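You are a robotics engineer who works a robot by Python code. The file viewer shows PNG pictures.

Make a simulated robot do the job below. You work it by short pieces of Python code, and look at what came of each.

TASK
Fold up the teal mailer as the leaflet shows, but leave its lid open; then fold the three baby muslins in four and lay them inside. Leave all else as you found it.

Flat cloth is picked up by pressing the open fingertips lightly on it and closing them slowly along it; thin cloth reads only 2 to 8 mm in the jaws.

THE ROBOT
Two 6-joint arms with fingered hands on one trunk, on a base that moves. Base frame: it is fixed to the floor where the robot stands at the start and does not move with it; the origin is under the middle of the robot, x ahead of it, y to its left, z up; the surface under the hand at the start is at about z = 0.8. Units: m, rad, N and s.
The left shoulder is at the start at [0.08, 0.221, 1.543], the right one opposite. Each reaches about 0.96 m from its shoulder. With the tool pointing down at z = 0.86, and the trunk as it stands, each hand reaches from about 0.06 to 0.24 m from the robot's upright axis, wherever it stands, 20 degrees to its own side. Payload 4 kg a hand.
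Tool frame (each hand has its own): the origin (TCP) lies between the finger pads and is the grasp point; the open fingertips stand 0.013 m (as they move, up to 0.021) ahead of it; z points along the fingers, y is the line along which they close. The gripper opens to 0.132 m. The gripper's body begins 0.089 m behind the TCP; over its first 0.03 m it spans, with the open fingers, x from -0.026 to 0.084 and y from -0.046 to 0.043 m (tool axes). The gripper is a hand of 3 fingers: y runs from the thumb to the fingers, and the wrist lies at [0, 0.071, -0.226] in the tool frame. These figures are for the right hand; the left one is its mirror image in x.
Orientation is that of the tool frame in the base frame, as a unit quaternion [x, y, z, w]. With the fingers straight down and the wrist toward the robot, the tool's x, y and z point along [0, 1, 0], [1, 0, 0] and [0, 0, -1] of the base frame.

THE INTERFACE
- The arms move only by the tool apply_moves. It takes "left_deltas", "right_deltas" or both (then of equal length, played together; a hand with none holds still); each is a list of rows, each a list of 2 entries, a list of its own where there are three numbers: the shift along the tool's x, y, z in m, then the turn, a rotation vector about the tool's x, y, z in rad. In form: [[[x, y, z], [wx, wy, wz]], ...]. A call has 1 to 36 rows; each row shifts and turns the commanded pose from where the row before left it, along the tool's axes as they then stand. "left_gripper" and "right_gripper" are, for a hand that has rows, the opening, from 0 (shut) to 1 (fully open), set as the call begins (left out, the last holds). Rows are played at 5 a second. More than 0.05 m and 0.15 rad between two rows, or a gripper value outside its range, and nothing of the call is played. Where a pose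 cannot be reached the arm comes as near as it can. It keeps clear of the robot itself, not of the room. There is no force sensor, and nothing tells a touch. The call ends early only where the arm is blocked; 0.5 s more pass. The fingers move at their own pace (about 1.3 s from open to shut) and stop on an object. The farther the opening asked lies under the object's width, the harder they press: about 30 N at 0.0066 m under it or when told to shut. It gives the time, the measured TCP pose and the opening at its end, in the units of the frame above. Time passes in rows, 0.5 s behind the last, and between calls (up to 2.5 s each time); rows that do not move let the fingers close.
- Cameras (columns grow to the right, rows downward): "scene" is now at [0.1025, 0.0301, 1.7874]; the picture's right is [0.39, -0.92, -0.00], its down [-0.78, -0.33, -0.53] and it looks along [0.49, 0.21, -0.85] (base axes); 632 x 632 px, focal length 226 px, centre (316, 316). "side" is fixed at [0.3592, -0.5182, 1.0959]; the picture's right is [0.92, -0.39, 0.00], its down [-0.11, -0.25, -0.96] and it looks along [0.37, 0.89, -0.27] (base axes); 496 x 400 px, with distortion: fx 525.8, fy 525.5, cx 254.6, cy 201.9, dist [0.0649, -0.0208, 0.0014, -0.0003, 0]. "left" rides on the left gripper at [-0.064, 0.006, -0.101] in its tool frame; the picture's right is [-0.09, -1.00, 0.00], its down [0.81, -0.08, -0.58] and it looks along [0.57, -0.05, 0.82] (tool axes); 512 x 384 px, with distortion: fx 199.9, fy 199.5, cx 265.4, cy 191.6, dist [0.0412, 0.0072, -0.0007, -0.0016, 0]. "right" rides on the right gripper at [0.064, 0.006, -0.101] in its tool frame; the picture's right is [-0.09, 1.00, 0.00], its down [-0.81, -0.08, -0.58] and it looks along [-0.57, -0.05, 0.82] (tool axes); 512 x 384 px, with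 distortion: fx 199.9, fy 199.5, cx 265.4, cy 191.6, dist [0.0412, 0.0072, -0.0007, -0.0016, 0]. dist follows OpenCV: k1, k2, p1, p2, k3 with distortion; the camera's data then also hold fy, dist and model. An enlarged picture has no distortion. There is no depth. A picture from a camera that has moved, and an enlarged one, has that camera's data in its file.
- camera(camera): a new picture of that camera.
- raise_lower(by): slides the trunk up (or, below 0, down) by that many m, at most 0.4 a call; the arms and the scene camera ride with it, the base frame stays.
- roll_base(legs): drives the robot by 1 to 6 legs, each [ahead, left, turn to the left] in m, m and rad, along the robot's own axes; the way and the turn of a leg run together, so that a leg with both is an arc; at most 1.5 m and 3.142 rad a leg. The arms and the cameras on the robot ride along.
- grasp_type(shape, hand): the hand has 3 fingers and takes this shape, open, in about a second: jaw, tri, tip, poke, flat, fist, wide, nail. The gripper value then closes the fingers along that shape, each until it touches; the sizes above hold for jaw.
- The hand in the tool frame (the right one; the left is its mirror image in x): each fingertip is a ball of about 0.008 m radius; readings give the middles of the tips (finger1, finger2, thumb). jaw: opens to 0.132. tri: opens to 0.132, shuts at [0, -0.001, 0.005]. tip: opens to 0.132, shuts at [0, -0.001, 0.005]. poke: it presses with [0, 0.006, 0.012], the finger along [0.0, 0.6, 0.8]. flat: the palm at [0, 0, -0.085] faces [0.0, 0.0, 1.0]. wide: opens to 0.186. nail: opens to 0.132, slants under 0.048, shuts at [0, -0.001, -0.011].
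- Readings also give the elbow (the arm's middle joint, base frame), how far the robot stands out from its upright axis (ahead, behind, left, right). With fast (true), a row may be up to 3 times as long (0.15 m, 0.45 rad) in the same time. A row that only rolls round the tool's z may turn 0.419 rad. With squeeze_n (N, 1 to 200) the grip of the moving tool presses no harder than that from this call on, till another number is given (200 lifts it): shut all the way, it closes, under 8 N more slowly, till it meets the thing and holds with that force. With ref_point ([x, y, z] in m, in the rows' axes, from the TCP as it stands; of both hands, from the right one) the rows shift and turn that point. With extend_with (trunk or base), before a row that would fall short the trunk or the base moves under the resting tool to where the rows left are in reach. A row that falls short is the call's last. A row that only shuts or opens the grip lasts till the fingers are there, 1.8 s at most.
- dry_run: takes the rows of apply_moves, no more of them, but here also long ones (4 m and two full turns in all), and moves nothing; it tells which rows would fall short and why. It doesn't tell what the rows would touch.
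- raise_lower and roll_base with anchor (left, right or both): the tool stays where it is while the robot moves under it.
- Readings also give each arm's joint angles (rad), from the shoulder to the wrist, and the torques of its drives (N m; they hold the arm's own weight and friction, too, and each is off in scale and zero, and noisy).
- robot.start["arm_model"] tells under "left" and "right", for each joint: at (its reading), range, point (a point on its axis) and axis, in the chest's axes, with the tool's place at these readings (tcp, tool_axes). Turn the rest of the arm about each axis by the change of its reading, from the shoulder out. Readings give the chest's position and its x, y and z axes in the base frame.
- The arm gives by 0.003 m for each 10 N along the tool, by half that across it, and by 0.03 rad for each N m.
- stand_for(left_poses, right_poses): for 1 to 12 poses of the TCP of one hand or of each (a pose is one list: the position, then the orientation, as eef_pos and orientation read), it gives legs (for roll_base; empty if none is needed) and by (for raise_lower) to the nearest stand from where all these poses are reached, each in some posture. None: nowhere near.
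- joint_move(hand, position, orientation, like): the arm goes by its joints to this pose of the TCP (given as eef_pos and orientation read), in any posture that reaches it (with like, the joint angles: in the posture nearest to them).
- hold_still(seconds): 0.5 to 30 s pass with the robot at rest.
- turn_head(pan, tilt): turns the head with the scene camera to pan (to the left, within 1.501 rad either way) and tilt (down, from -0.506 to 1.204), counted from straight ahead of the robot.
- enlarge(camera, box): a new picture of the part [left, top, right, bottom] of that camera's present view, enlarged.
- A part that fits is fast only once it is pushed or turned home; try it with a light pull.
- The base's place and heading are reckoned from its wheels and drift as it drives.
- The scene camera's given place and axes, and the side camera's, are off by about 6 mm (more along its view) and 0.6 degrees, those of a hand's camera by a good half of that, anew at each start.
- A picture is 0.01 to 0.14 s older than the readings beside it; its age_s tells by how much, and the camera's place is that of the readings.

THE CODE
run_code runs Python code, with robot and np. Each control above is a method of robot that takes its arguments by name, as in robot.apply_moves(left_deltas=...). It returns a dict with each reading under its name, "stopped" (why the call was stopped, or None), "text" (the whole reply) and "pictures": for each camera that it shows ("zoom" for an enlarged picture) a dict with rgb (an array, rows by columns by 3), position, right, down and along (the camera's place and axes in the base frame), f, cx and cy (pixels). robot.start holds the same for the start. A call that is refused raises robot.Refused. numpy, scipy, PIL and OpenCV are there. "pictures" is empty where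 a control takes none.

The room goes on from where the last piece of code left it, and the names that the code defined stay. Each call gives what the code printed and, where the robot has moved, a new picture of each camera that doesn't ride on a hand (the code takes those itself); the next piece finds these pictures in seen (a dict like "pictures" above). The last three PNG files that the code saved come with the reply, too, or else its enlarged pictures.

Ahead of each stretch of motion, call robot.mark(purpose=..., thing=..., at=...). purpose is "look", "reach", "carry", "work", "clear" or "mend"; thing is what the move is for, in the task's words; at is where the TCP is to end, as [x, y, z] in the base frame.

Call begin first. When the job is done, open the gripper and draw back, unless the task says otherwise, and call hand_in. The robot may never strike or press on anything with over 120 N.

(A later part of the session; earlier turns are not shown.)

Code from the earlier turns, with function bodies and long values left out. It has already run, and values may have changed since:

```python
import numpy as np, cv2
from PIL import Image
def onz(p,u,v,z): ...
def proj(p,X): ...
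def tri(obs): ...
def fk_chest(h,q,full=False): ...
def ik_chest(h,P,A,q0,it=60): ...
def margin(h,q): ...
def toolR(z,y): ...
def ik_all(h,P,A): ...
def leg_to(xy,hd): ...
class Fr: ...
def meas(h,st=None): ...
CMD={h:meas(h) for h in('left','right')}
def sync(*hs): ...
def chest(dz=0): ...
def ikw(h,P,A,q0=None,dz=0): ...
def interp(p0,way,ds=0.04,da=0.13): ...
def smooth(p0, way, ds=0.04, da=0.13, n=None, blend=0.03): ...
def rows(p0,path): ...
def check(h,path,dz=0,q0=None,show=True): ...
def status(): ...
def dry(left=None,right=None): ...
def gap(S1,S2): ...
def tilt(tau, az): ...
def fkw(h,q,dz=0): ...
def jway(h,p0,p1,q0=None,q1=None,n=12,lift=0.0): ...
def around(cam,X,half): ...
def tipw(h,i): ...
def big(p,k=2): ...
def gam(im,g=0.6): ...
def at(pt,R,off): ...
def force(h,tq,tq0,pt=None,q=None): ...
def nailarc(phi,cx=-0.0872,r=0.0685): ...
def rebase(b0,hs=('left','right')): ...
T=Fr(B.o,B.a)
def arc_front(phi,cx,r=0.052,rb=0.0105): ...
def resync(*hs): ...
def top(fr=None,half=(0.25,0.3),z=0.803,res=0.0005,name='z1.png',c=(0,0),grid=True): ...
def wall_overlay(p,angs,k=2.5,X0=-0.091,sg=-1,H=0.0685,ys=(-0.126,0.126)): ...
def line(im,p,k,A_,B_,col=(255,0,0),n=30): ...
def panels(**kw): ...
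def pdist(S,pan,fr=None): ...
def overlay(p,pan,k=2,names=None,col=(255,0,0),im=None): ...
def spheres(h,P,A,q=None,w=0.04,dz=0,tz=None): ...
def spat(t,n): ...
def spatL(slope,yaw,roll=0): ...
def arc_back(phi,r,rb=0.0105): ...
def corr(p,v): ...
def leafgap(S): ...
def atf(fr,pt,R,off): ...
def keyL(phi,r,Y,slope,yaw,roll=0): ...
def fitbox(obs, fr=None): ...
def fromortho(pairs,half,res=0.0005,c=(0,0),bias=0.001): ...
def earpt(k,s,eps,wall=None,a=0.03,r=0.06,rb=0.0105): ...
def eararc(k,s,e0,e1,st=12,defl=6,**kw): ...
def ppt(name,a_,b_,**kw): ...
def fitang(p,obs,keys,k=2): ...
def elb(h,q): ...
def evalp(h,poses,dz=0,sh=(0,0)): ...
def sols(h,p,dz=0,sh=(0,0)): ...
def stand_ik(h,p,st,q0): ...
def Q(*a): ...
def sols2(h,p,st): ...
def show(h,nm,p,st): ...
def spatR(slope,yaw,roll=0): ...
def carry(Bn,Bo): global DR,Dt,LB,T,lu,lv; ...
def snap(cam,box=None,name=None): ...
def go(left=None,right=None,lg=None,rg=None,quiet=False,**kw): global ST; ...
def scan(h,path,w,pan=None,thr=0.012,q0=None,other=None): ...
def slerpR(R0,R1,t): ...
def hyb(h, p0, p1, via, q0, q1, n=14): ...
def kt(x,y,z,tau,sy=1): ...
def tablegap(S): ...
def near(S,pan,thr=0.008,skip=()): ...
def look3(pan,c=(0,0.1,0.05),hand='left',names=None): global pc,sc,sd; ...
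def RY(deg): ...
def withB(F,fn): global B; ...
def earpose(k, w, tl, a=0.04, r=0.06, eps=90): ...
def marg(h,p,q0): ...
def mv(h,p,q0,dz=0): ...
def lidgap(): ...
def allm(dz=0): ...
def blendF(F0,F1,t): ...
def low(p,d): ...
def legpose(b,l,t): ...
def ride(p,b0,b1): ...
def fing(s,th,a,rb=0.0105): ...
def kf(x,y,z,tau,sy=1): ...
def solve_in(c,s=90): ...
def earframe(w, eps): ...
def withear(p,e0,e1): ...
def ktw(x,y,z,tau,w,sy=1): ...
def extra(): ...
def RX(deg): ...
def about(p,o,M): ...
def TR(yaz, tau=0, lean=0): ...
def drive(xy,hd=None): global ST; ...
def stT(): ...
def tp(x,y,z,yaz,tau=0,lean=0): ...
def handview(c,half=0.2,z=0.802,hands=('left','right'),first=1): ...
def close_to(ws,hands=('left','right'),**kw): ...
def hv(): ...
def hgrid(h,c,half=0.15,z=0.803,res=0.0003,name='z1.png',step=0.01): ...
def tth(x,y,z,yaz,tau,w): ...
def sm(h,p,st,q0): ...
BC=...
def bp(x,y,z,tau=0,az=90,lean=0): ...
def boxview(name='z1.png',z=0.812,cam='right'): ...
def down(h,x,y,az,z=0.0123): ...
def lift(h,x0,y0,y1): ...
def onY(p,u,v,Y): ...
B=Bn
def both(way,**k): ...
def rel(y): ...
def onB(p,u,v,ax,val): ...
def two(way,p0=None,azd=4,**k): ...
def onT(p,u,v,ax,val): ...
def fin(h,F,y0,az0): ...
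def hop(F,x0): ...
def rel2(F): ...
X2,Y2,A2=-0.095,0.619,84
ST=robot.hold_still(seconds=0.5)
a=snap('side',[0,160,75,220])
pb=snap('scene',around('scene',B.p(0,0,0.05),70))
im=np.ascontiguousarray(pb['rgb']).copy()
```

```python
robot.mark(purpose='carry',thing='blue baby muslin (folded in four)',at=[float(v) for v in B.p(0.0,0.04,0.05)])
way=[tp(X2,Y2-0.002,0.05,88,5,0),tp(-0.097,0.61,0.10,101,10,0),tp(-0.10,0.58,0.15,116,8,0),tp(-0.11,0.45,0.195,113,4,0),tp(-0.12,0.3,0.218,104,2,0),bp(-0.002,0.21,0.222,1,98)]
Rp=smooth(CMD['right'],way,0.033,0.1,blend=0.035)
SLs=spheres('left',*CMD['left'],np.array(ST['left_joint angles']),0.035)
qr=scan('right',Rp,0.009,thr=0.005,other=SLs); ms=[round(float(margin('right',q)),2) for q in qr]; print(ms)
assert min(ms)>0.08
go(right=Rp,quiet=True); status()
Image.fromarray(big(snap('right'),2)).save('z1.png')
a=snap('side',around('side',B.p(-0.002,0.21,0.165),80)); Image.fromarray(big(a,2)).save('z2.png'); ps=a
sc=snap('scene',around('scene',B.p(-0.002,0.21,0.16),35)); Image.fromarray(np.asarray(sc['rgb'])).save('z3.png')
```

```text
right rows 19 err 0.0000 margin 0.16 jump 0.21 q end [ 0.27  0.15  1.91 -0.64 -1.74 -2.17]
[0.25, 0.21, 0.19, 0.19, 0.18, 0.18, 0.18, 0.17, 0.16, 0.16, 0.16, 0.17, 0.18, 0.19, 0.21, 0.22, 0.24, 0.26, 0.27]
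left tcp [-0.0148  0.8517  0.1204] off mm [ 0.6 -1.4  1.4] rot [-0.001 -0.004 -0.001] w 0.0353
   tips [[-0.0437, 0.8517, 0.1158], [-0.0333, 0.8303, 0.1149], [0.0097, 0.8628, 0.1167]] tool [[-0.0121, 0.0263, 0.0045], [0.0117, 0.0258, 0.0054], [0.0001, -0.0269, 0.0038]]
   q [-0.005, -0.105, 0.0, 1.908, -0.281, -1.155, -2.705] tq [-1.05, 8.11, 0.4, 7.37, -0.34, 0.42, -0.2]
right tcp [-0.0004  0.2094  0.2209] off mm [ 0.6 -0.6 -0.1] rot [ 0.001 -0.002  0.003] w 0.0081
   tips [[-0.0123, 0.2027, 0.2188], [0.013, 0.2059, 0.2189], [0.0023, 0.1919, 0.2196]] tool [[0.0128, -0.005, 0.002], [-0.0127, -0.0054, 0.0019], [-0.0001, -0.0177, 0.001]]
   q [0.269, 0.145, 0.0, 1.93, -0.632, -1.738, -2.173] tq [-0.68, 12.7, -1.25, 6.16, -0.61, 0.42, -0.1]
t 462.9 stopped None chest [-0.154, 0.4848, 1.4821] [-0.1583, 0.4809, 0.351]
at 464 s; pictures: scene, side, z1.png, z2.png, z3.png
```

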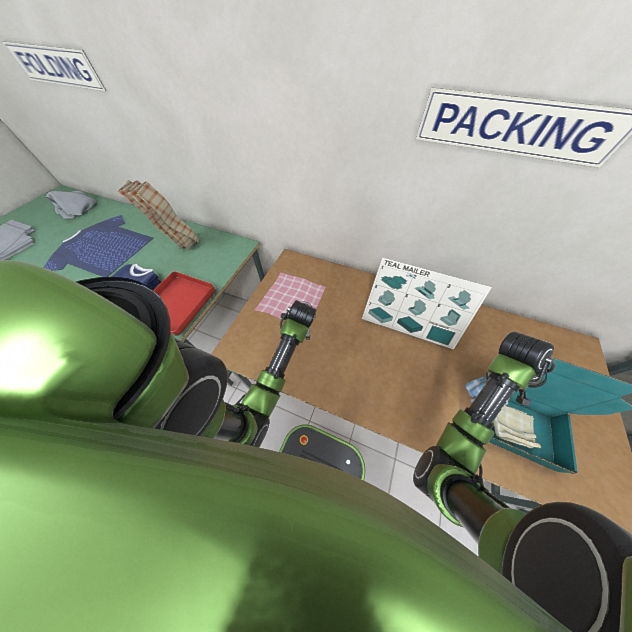

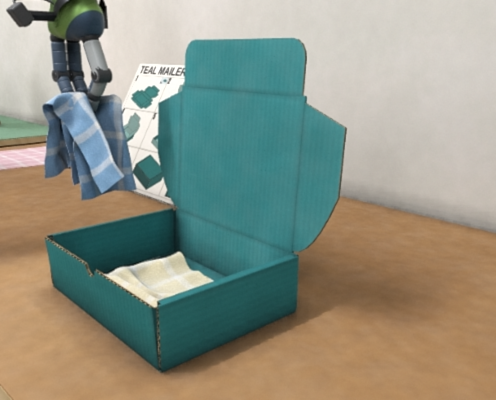

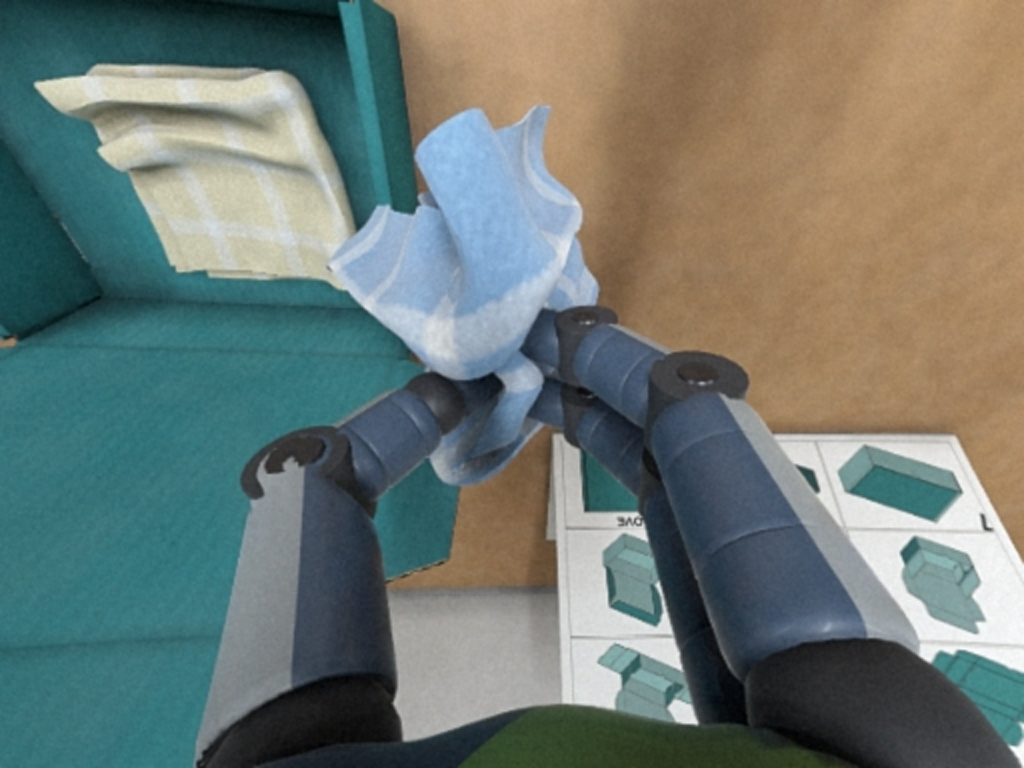

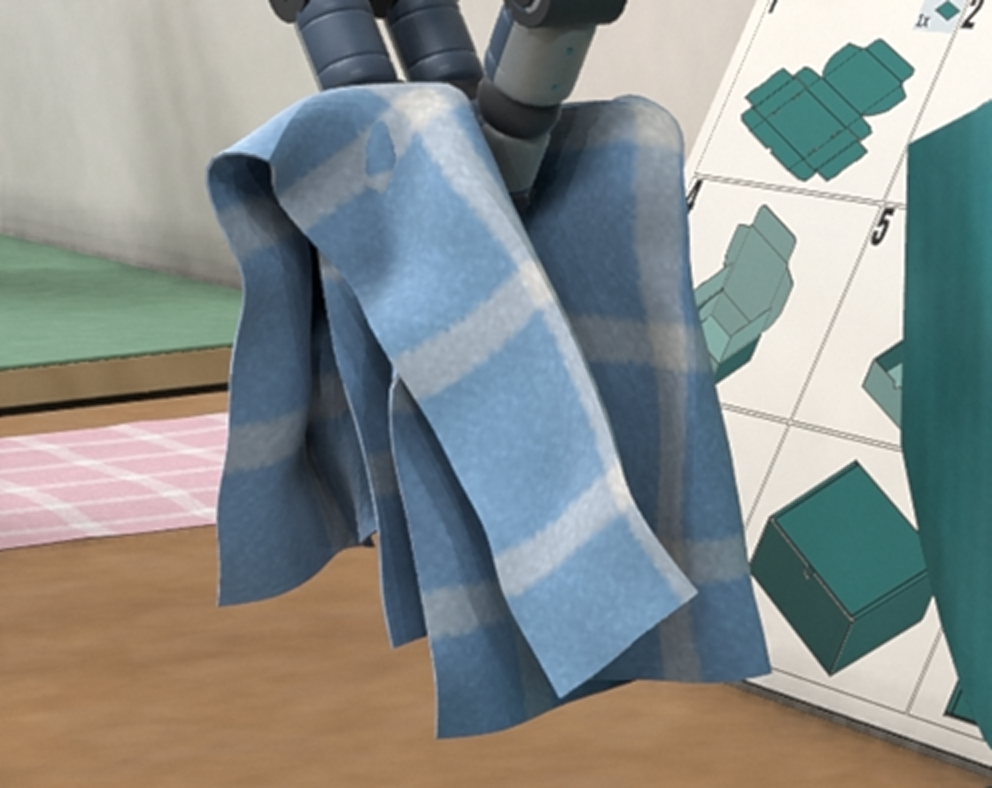

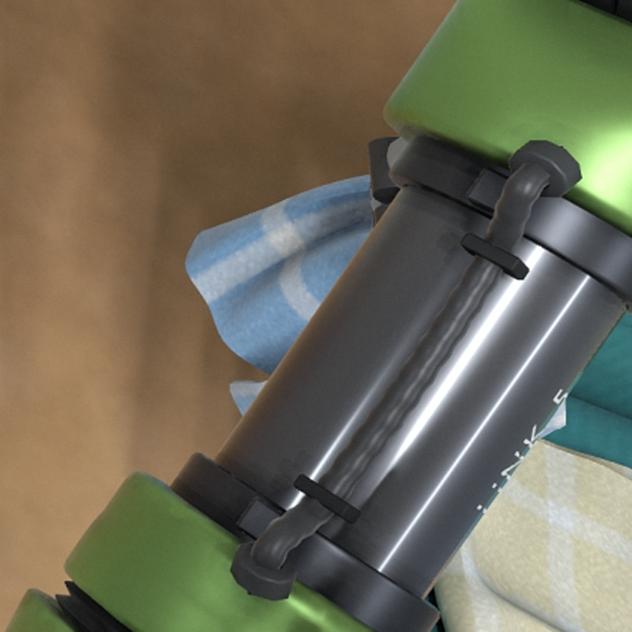

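```python
pr=snap('right')
for nm,a_,b_ in[('R ridge end',(331,266),(696,595)),('R top corner',(378,205),(561,697)),('L top corner',(548,107),(219,605)),('fold near',(470,112),(213,165)),('inner R',(420,196),(437,738))]:
    X,e=tri([(pr,a_[0]/2,a_[1]/2),(ps,b_[0]/2,b_[1]/2)]); print(nm,B.inv(X).round(3),np.round(e,1))
for nm,u,v in[('far bottom',768,675),('far top',670,110),('inner R',437,738),('inner L',392,646)]:
    print(nm,[onB(ps,u/2,v/2,1,Y).tolist() for Y in(0.17,0.19,0.21,0.23)])
for nm,u,v in[('left bulge',186,265),('L corner',231,383)]:
    print(nm,[onB(sc,u,v,2,z).tolist() for z in(0.1,0.115,0.13)])
```

```text
R ridge end [0.007 0.117 0.133] [2.2 4.7]
R top corner [-0.017  0.136  0.11 ] [1.6 3.4]
L top corner [-0.06   0.215  0.124] [1.8 2.7]
fold near [-0.06   0.195  0.226] [4.6 3.8]
inner R [-0.028  0.158  0.101] [ 7.3 15.4]
far bottom [[0.056, 0.17, 0.096], [0.068, 0.19, 0.09], [0.079, 0.21, 0.084], [0.091, 0.23, 0.078]]
far top [[0.039, 0.17, 0.234], [0.05, 0.19, 0.232], [0.061, 0.21, 0.23], [0.072, 0.23, 0.228]]
inner R [[-0.03, 0.17, 0.096], [-0.021, 0.19, 0.09], [-0.012, 0.21, 0.084], [-0.003, 0.23, 0.078]]
inner L [[-0.039, 0.17, 0.119], [-0.03, 0.19, 0.114], [-0.021, 0.21, 0.108], [-0.013, 0.23, 0.103]]
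left bulge [[0.031, 0.226, 0.1], [0.023, 0.233, 0.115], [0.015, 0.241, 0.13]]
L corner [[-0.01, 0.206, 0.1], [-0.017, 0.214, 0.115], [-0.024, 0.221, 0.13]]
at 464 s; pictures: none, as the robot has not moved
```

```python
XB=-0.004; AZ=96
wA=[bp(XB,0.10,0.225,0,AZ),bp(XB,-0.02,0.215,-2,AZ),bp(XB,-0.056,0.185,-4,AZ),bp(XB,-0.07,0.142,-6,AZ)]
wB=[bp(XB,-0.052,0.12,-10,AZ),bp(XB,-0.025,0.095,-16,AZ),bp(XB,0.003,0.07,-22,AZ),bp(XB,0.026,0.051,-27,AZ),bp(XB,0.036,0.042,-28,AZ)]
RA=smooth(CMD['right'],wA,0.03,0.1,blend=0.025); RB=smooth(RA[-1],wB,0.02,0.08,blend=0.015)
qr=scan('right',RA+RB,0.009,thr=0.02); print([round(float(margin('right',q)),2) for q in qr],len(RA),len(RB))
print(near(spheres('right',*RB[-1],qr[-1],0.035),panels(),0.03))
```

```text
right rows 21 err 0.0000 margin 0.28 jump 0.11 q end [ 0.44  0.17  1.18 -1.25 -1.02 -1.54]
19 [-0.003  0.029  0.047] uL:18(#26) vL:18(#26)   
20 [-0.003  0.036  0.041] base:19(#10) fL:19(#16) bL:19(#26) sL:16(#27) uL:9(#27) vL:9(#27)   
[0.28, 0.32, 0.35, 0.39, 0.43, 0.48, 0.53, 0.58, 0.62, 0.64, 0.68, 0.71, 0.74, 0.81, 0.89, 0.99, 1.02, 1.02, 1.02, 1.0, 0.99] 12 9
base:13(#10) fL:12(#16) bL:11(#25) sL:11(#26) uL:5(#27) vL:4(#26) table:16(#10)
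at 464 s; pictures: none, as the robot has not moved
```

```python
go(right=RA,quiet=True); status()
Image.fromarray(big(snap('right'),2)).save('z1.png')
a=snap('side',around('side',B.p(0,-0.06,0.09),95)); Image.fromarray(gam(big(a,2),0.85)).save('z2.png')
sc=snap('scene',around('scene',B.p(0,-0.03,0.05),45)); Image.fromarray(np.asarray(sc['rgb'])).save('z3.png')
```

```text
left tcp [-0.0147  0.8511  0.1205] off mm [ 0.7 -2.   1.5] rot [ 0.    -0.003 -0.001] w 0.0353
   tips [[-0.0436, 0.8512, 0.1159], [-0.0332, 0.8297, 0.115], [0.0099, 0.8622, 0.1168]] tool [[-0.0121, 0.0263, 0.0045], [0.0117, 0.0258, 0.0054], [0.0001, -0.0269, 0.0038]]
   q [-0.005, -0.105, 0.0, 1.908, -0.281, -1.155, -2.705] tq [-0.5, 8.36, 0.4, 7.23, -0.29, 0.43, -0.21]
right tcp [-0.0016 -0.0704  0.1415] off mm [ 1.4 -0.4  0.5] rot [0.    0.001 0.004] w 0.0081
   tips [[-0.0138, -0.0769, 0.14], [0.0116, -0.0745, 0.1402], [0.0004, -0.0879, 0.1423]] tool [[0.0128, -0.005, 0.002], [-0.0127, -0.0054, 0.0019], [-0.0001, -0.0177, 0.001]]
   q [0.75, 0.412, 0.0, 1.288, -0.569, -1.117, -2.304] tq [-0.91, 17.92, -1.1, 7.26, -0.59, 0.36, -0.1]
t 467.4 stopped None chest [-0.1534, 0.4841, 1.4821] [-0.1583, 0.4809, 0.351]
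at 467 s; pictures: scene, side, z1.png, z2.png, z3.png
```

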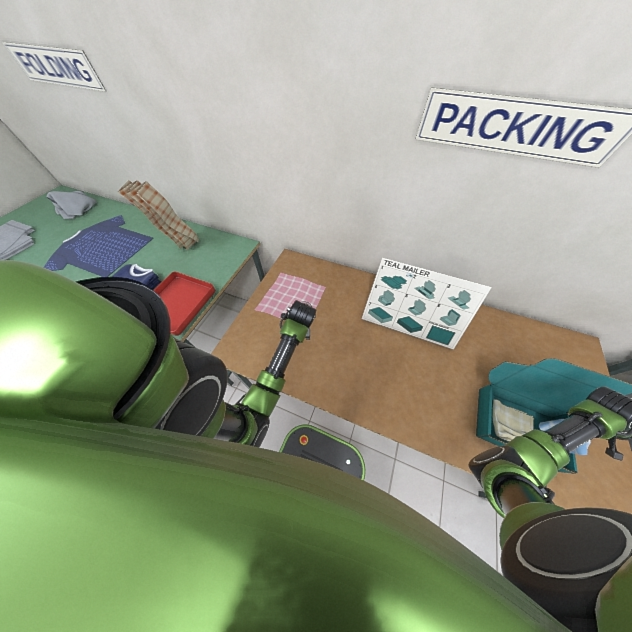

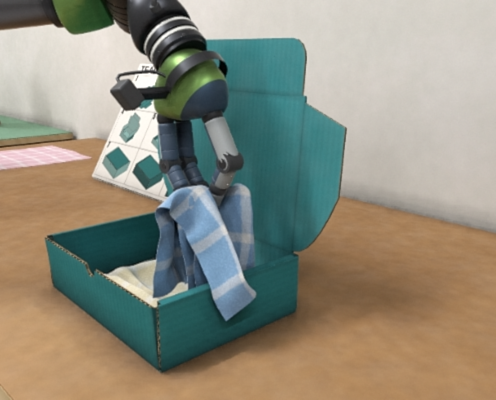

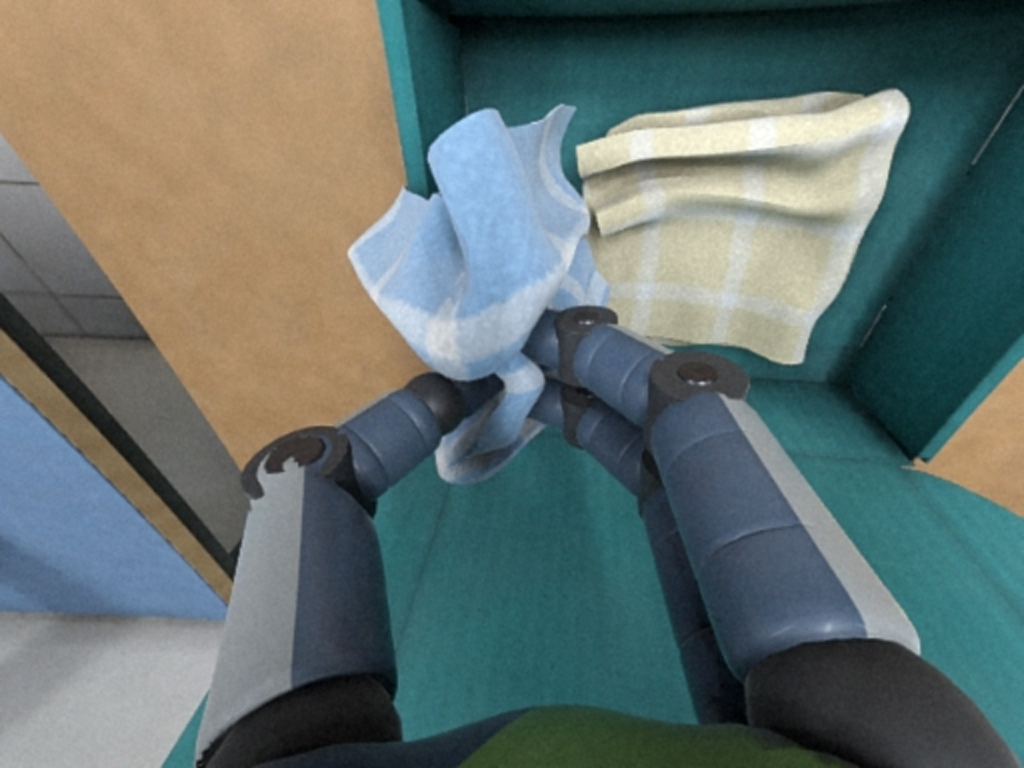

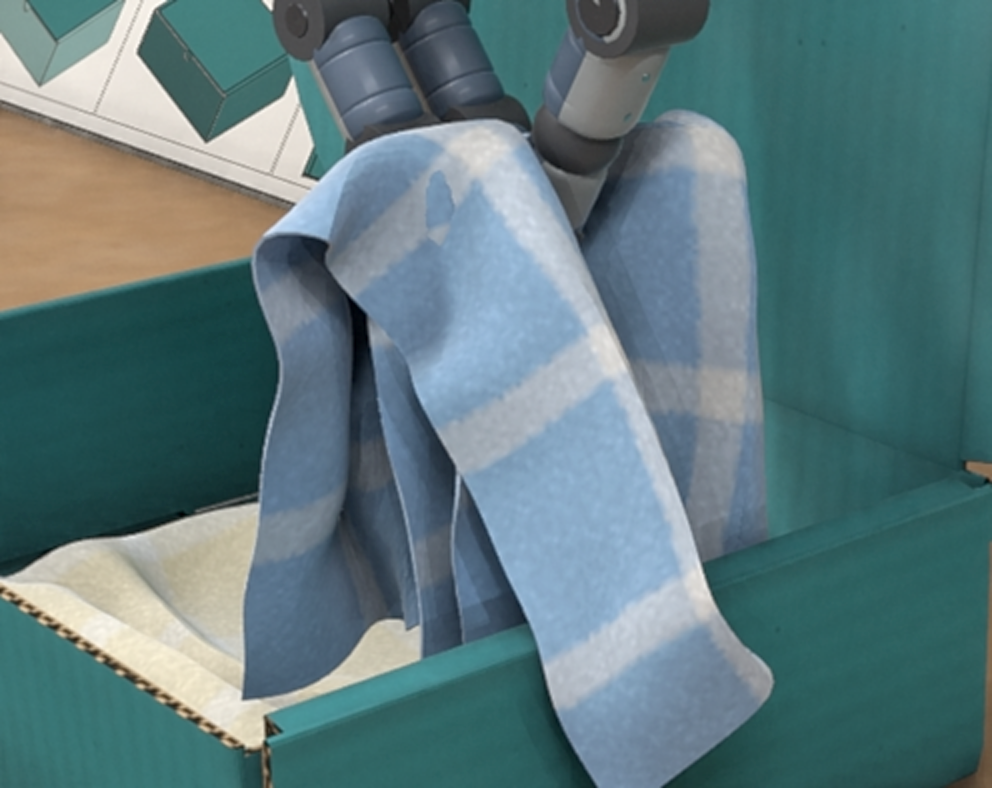

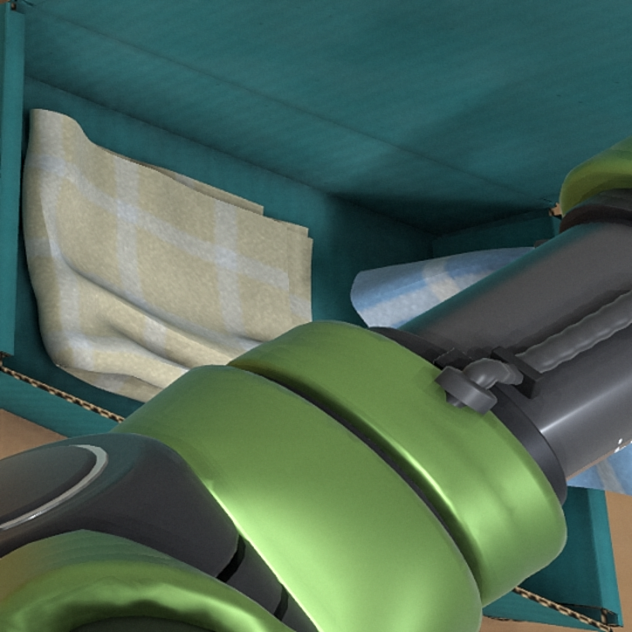

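```python
wB=[bp(XB,-0.06,0.122,-9,AZ),bp(XB,-0.03,0.097,-15,AZ),bp(XB,0.0,0.071,-22,AZ),bp(XB,0.023,0.052,-27,AZ),bp(XB,0.034,0.042,-28,AZ)]
RB=smooth(CMD['right'],wB,0.02,0.08,blend=0.015); scan('right',RB,0.009,thr=0.012)
go(right=RB,quiet=True); status()
Image.fromarray(big(snap('right'),2)).save('z1.png')
a=snap('side',around('side',B.p(0,-0.01,0.05),95)); Image.fromarray(gam(big(a,2),0.85)).save('z2.png')
boxview('z3.png',0.825)
```

```text
right rows 9 err 0.0000 margin 0.74 jump 0.12 q end [ 0.44  0.17  1.18 -1.26 -1.01 -1.54]
8 [-0.003  0.034  0.041] uL:11(#27) vL:11(#27)   
left tcp [-0.0147  0.8516  0.1203] off mm [ 0.7 -1.5  1.3] rot [ 0.    -0.003 -0.001] w 0.0353
   tips [[-0.0436, 0.8517, 0.1157], [-0.0333, 0.8303, 0.1148], [0.0098, 0.8628, 0.1166]] tool [[-0.0121, 0.0263, 0.0045], [0.0117, 0.0258, 0.0054], [0.0001, -0.0269, 0.0038]]
   q [-0.005, -0.105, 0.0, 1.906, -0.281, -1.155, -2.704] tq [-0.9, 7.77, 0.0, 7.8, -0.22, 0.49, -0.24]
right tcp [-0.0025  0.0343  0.0418] off mm [0.5 0.2 0.8] rot [-0.002  0.    -0.   ] w 0.0081
   tips [[-0.0146, 0.0276, 0.0424], [0.0107, 0.03, 0.0427], [-0.0007, 0.0183, 0.0493]] tool [[0.0128, -0.005, 0.002], [-0.0127, -0.0054, 0.0019], [-0.0001, -0.0177, 0.001]]
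   q [0.443, 0.162, 0.0, 1.194, -1.251, -1.011, -1.552] tq [-0.97, 13.13, -1.38, 6.66, -0.75, -0.02, -0.11]
t 469.7 stopped None chest [-0.1539, 0.4847, 1.4822] [-0.1583, 0.4809, 0.351]
at 470 s; pictures: scene, side, z1.png, z2.png, z3.png
```

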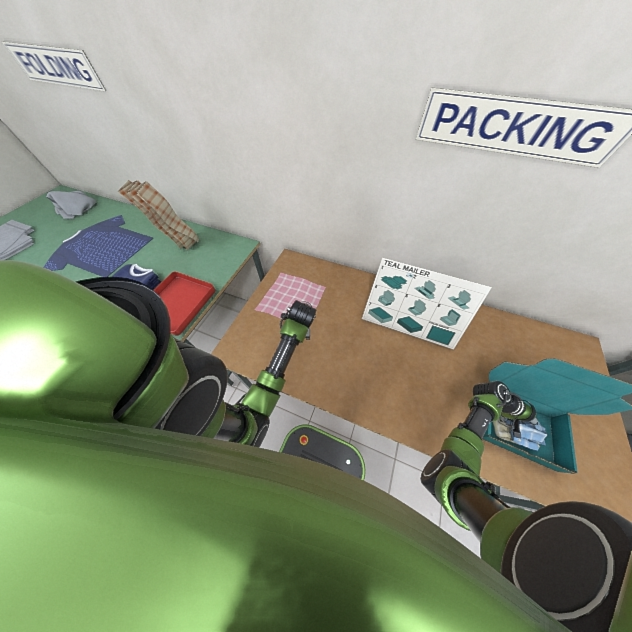

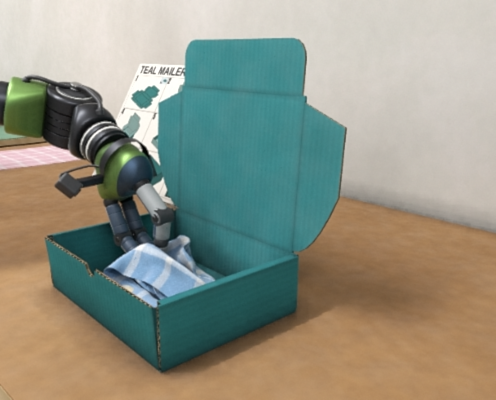

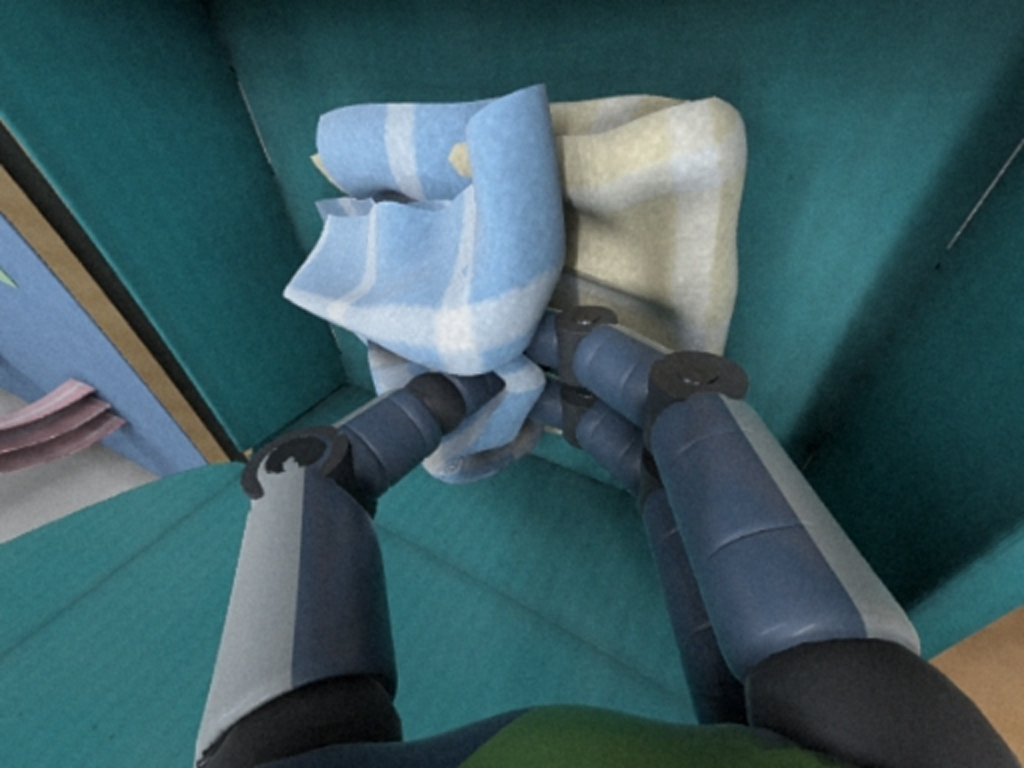

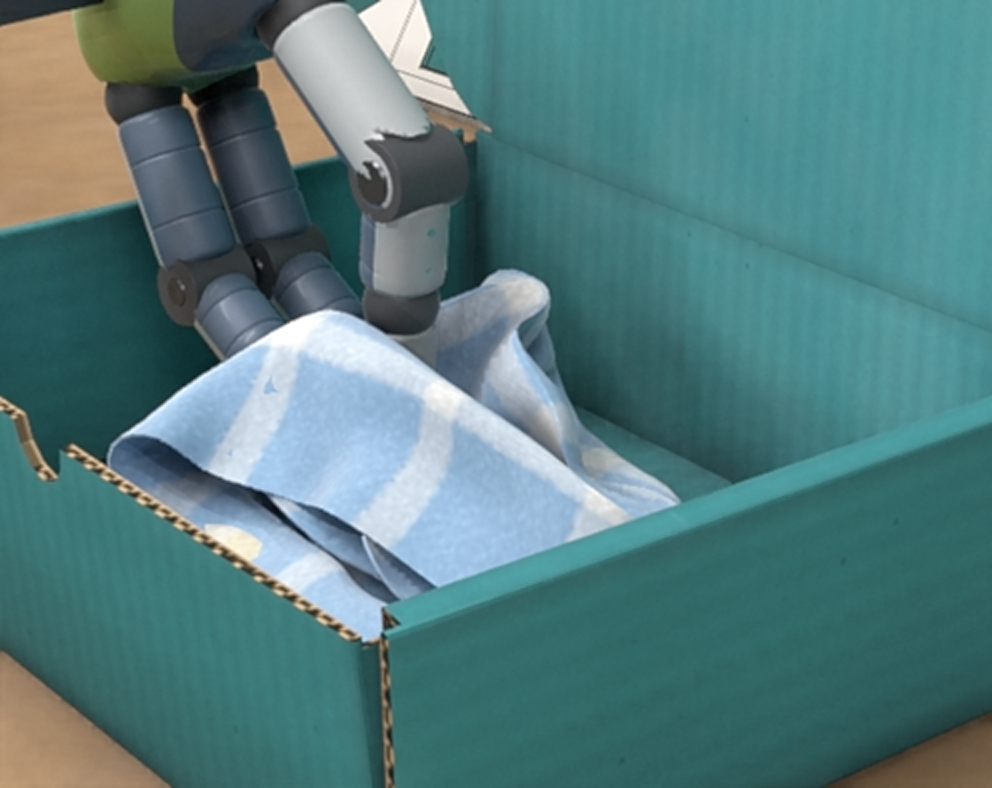

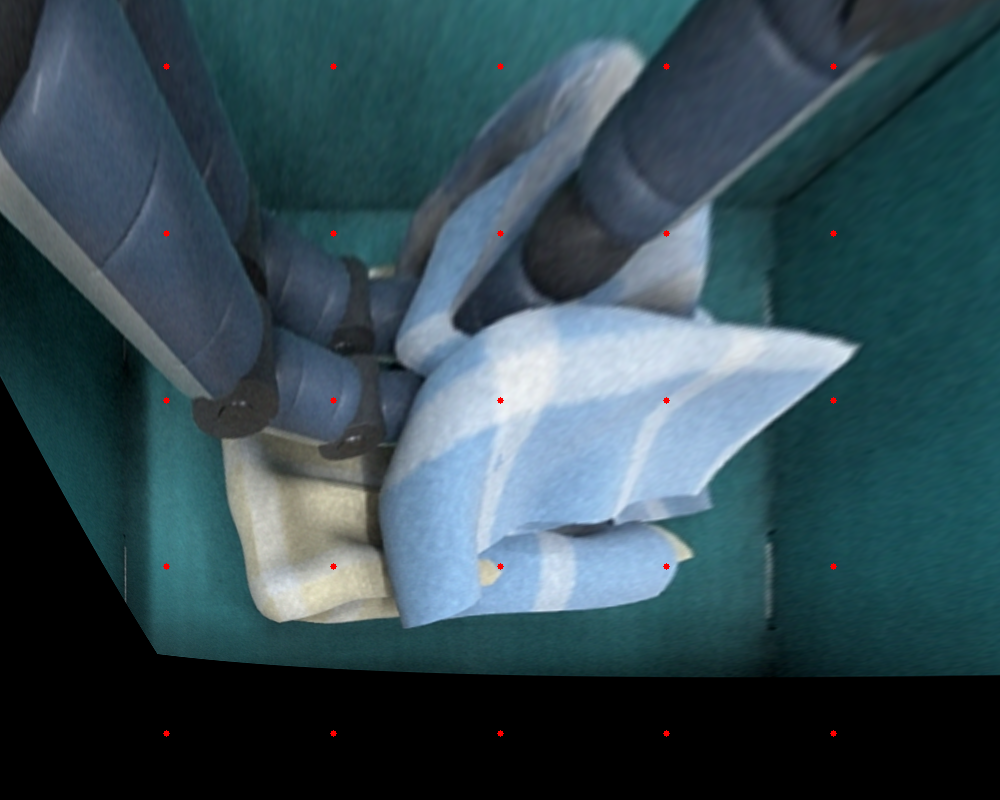

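```python
RC=[bp(XB,0.039,0.041,-26,AZ),bp(XB,0.045,0.04,-23,AZ),bp(XB,0.048,0.039,-21,AZ)]
qr=scan('right',RC,0.009,thr=0.012)
RD=[bp(XB,0.046,0.039,-20,AZ),bp(XB,0.045,0.04,-19,AZ),bp(XB,0.045,0.042,-18,AZ),bp(XB,0.047,0.048,-18,AZ),bp(XB,0.053,0.062,-18,AZ),bp(XB,0.064,0.085,-17,AZ),bp(XB,0.08,0.112,-14,AZ),bp(XB-0.003,0.098,0.135,-9,AZ),bp(XB-0.005,0.106,0.143,-6,AZ)]
scan('right',RD,0.034,thr=0.012,q0=qr[-1])
go(right=RC,quiet=True)
robot.mark(purpose='clear',thing='blue baby muslin',at=[float(v) for v in B.p(XB,0.106,0.143)])
go(right=RD,rg=0.034/0.132,quiet=True); status()
boxview('z1.png',0.825)
a=snap('side',around('side',B.p(0,-0.01,0.05),95)); Image.fromarray(gam(big(a,2),0.85)).save('z2.png'); ps=a
Image.fromarray(big(snap('right'),2)).save('z3.png')
```

```text
right rows 3 err 0.0000 margin 0.98 jump 0.07 q end [ 0.45  0.17  1.23 -1.08 -1.02 -1.68]
0 [-0.003  0.039  0.04 ] uL:8(#27) vL:8(#27)   
1 [-0.003  0.045  0.039] bL:12(#25) sL:11(#26) uL:4(#26) vL:4(#26)   
2 [-0.003  0.048  0.038] fL:11(#16) bL:10(#25) sL:9(#26) uL:2(#26) vL:2(#26)   
right rows 9 err 0.0000 margin 0.62 jump 0.11 q end [ 0.44  0.14  1.67 -0.69 -1.39 -2.11]
0 [-0.003  0.046  0.038] fL:6(#15) bL:4(#25) sL:4(#25) uL:-2(#26) vL:-3(#25)   
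1 [-0.003  0.045  0.039] fL:7(#15) bL:5(#25) sL:5(#25) uL:-0(#26) vL:-2(#25)   
2 [-0.003  0.045  0.041] fL:7(#15) bL:7(#25) sL:6(#25) uL:1(#26) vL:-1(#25)   
3 [-0.003  0.047  0.047] fL:6(#15) bL:8(#25) sL:4(#25) uL:-3(#25) vL:-3(#25)   
4 [-0.003  0.053  0.061] fL:9(#15) sL:3(#25) uL:-0(#25) vL:-0(#25)   
5 [-0.003  0.064  0.084] uL:10(#22) vL:10(#22)   
left tcp [-0.0148  0.8517  0.1203] off mm [ 0.6 -1.4  1.3] rot [ 0.    -0.003 -0.001] w 0.0353
   tips [[-0.0437, 0.8517, 0.1157], [-0.0334, 0.8303, 0.1148], [0.0097, 0.8628, 0.1166]] tool [[-0.0121, 0.0263, 0.0045], [0.0117, 0.0258, 0.0054], [0.0001, -0.0269, 0.0038]]
   q [-0.005, -0.105, 0.0, 1.906, -0.281, -1.155, -2.705] tq [-0.5, 7.8, -0.06, 7.23, -0.25, 0.43, -0.28]
right tcp [-0.0071  0.1057  0.1423] off mm [ 0.9 -0.3  0.3] rot [0.    0.003 0.001] w 0.0338
   tips [[-0.0219, 0.1285, 0.1351], [0.0023, 0.1312, 0.1339], [-0.0049, 0.0801, 0.1411]] tool [[0.0123, 0.0249, 0.0047], [-0.0121, 0.0251, 0.0058], [0.0005, -0.0254, 0.0039]]
   q [0.447, 0.133, 0.0, 1.679, -0.686, -1.384, -2.117] tq [-0.18, 13.36, -1.65, 6.72, -0.53, 0.42, -0.06]
t 473.9 stopped None chest [-0.1539, 0.4847, 1.4822] [-0.1583, 0.4809, 0.351]
at 474 s; pictures: scene, side, z1.png, z2.png, z3.png
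```

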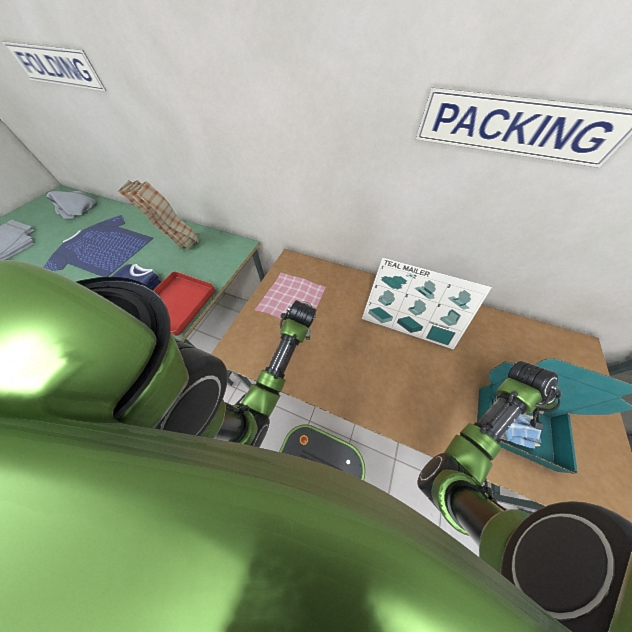

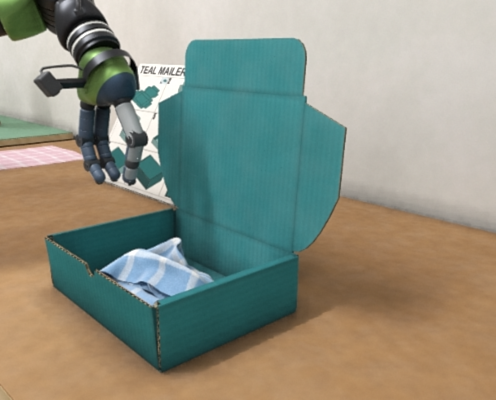

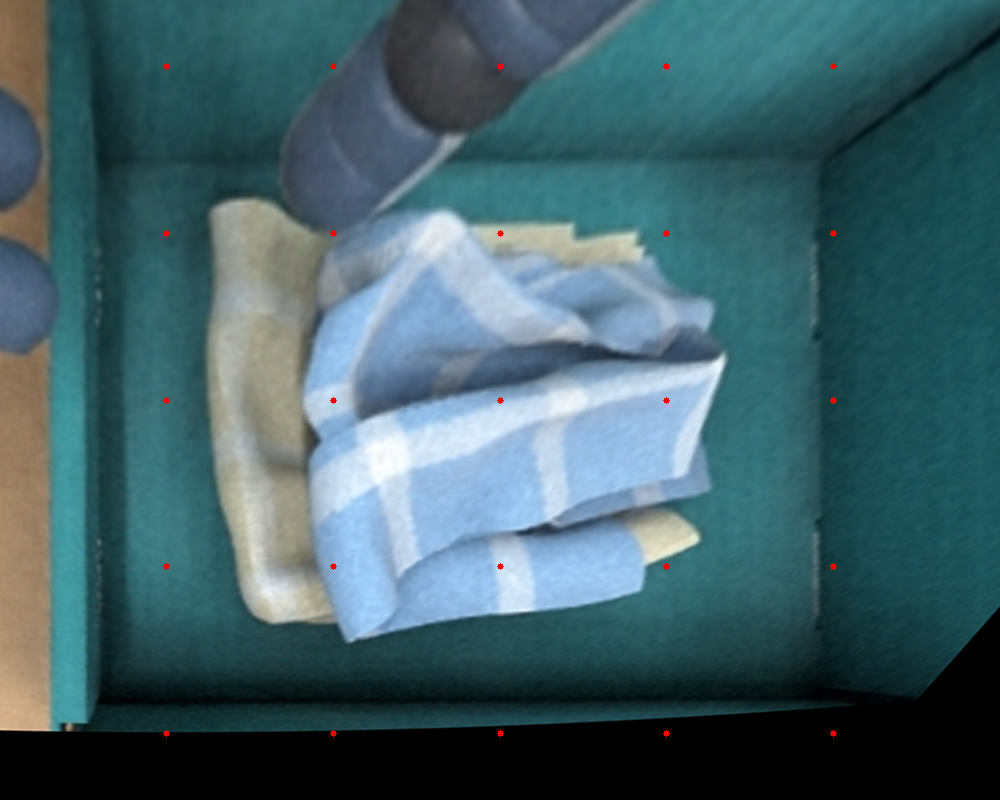

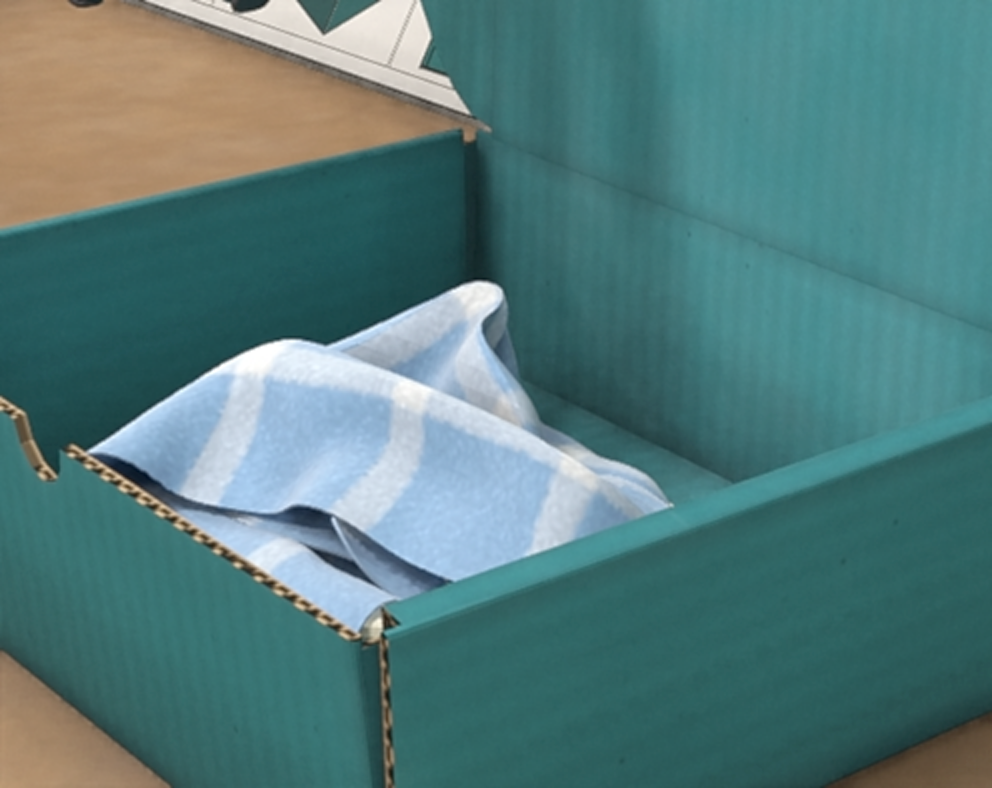

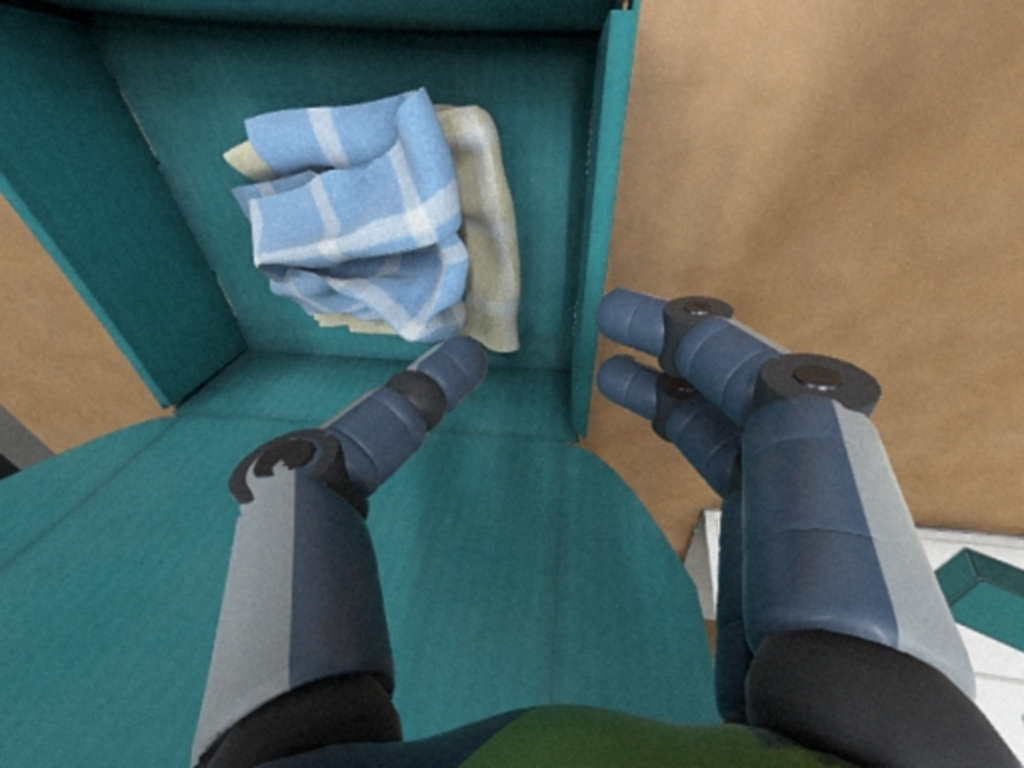

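```python
pr=snap('right',[100,30,280,190]); Image.fromarray(big(pr,2)).save('z1.png'); print(pr['rgb'].shape)
sc=snap('scene',around('scene',B.p(0,0,0.04),32)); Image.fromarray(big(sc,2)).save('z2.png')
ps=snap('side',[90,225,220,315]); Image.fromarray(big(ps,2)).save('z3.png')
```

```text
(384, 512, 3)
at 474 s; pictures: z1.png, z2.png, z3.png
```

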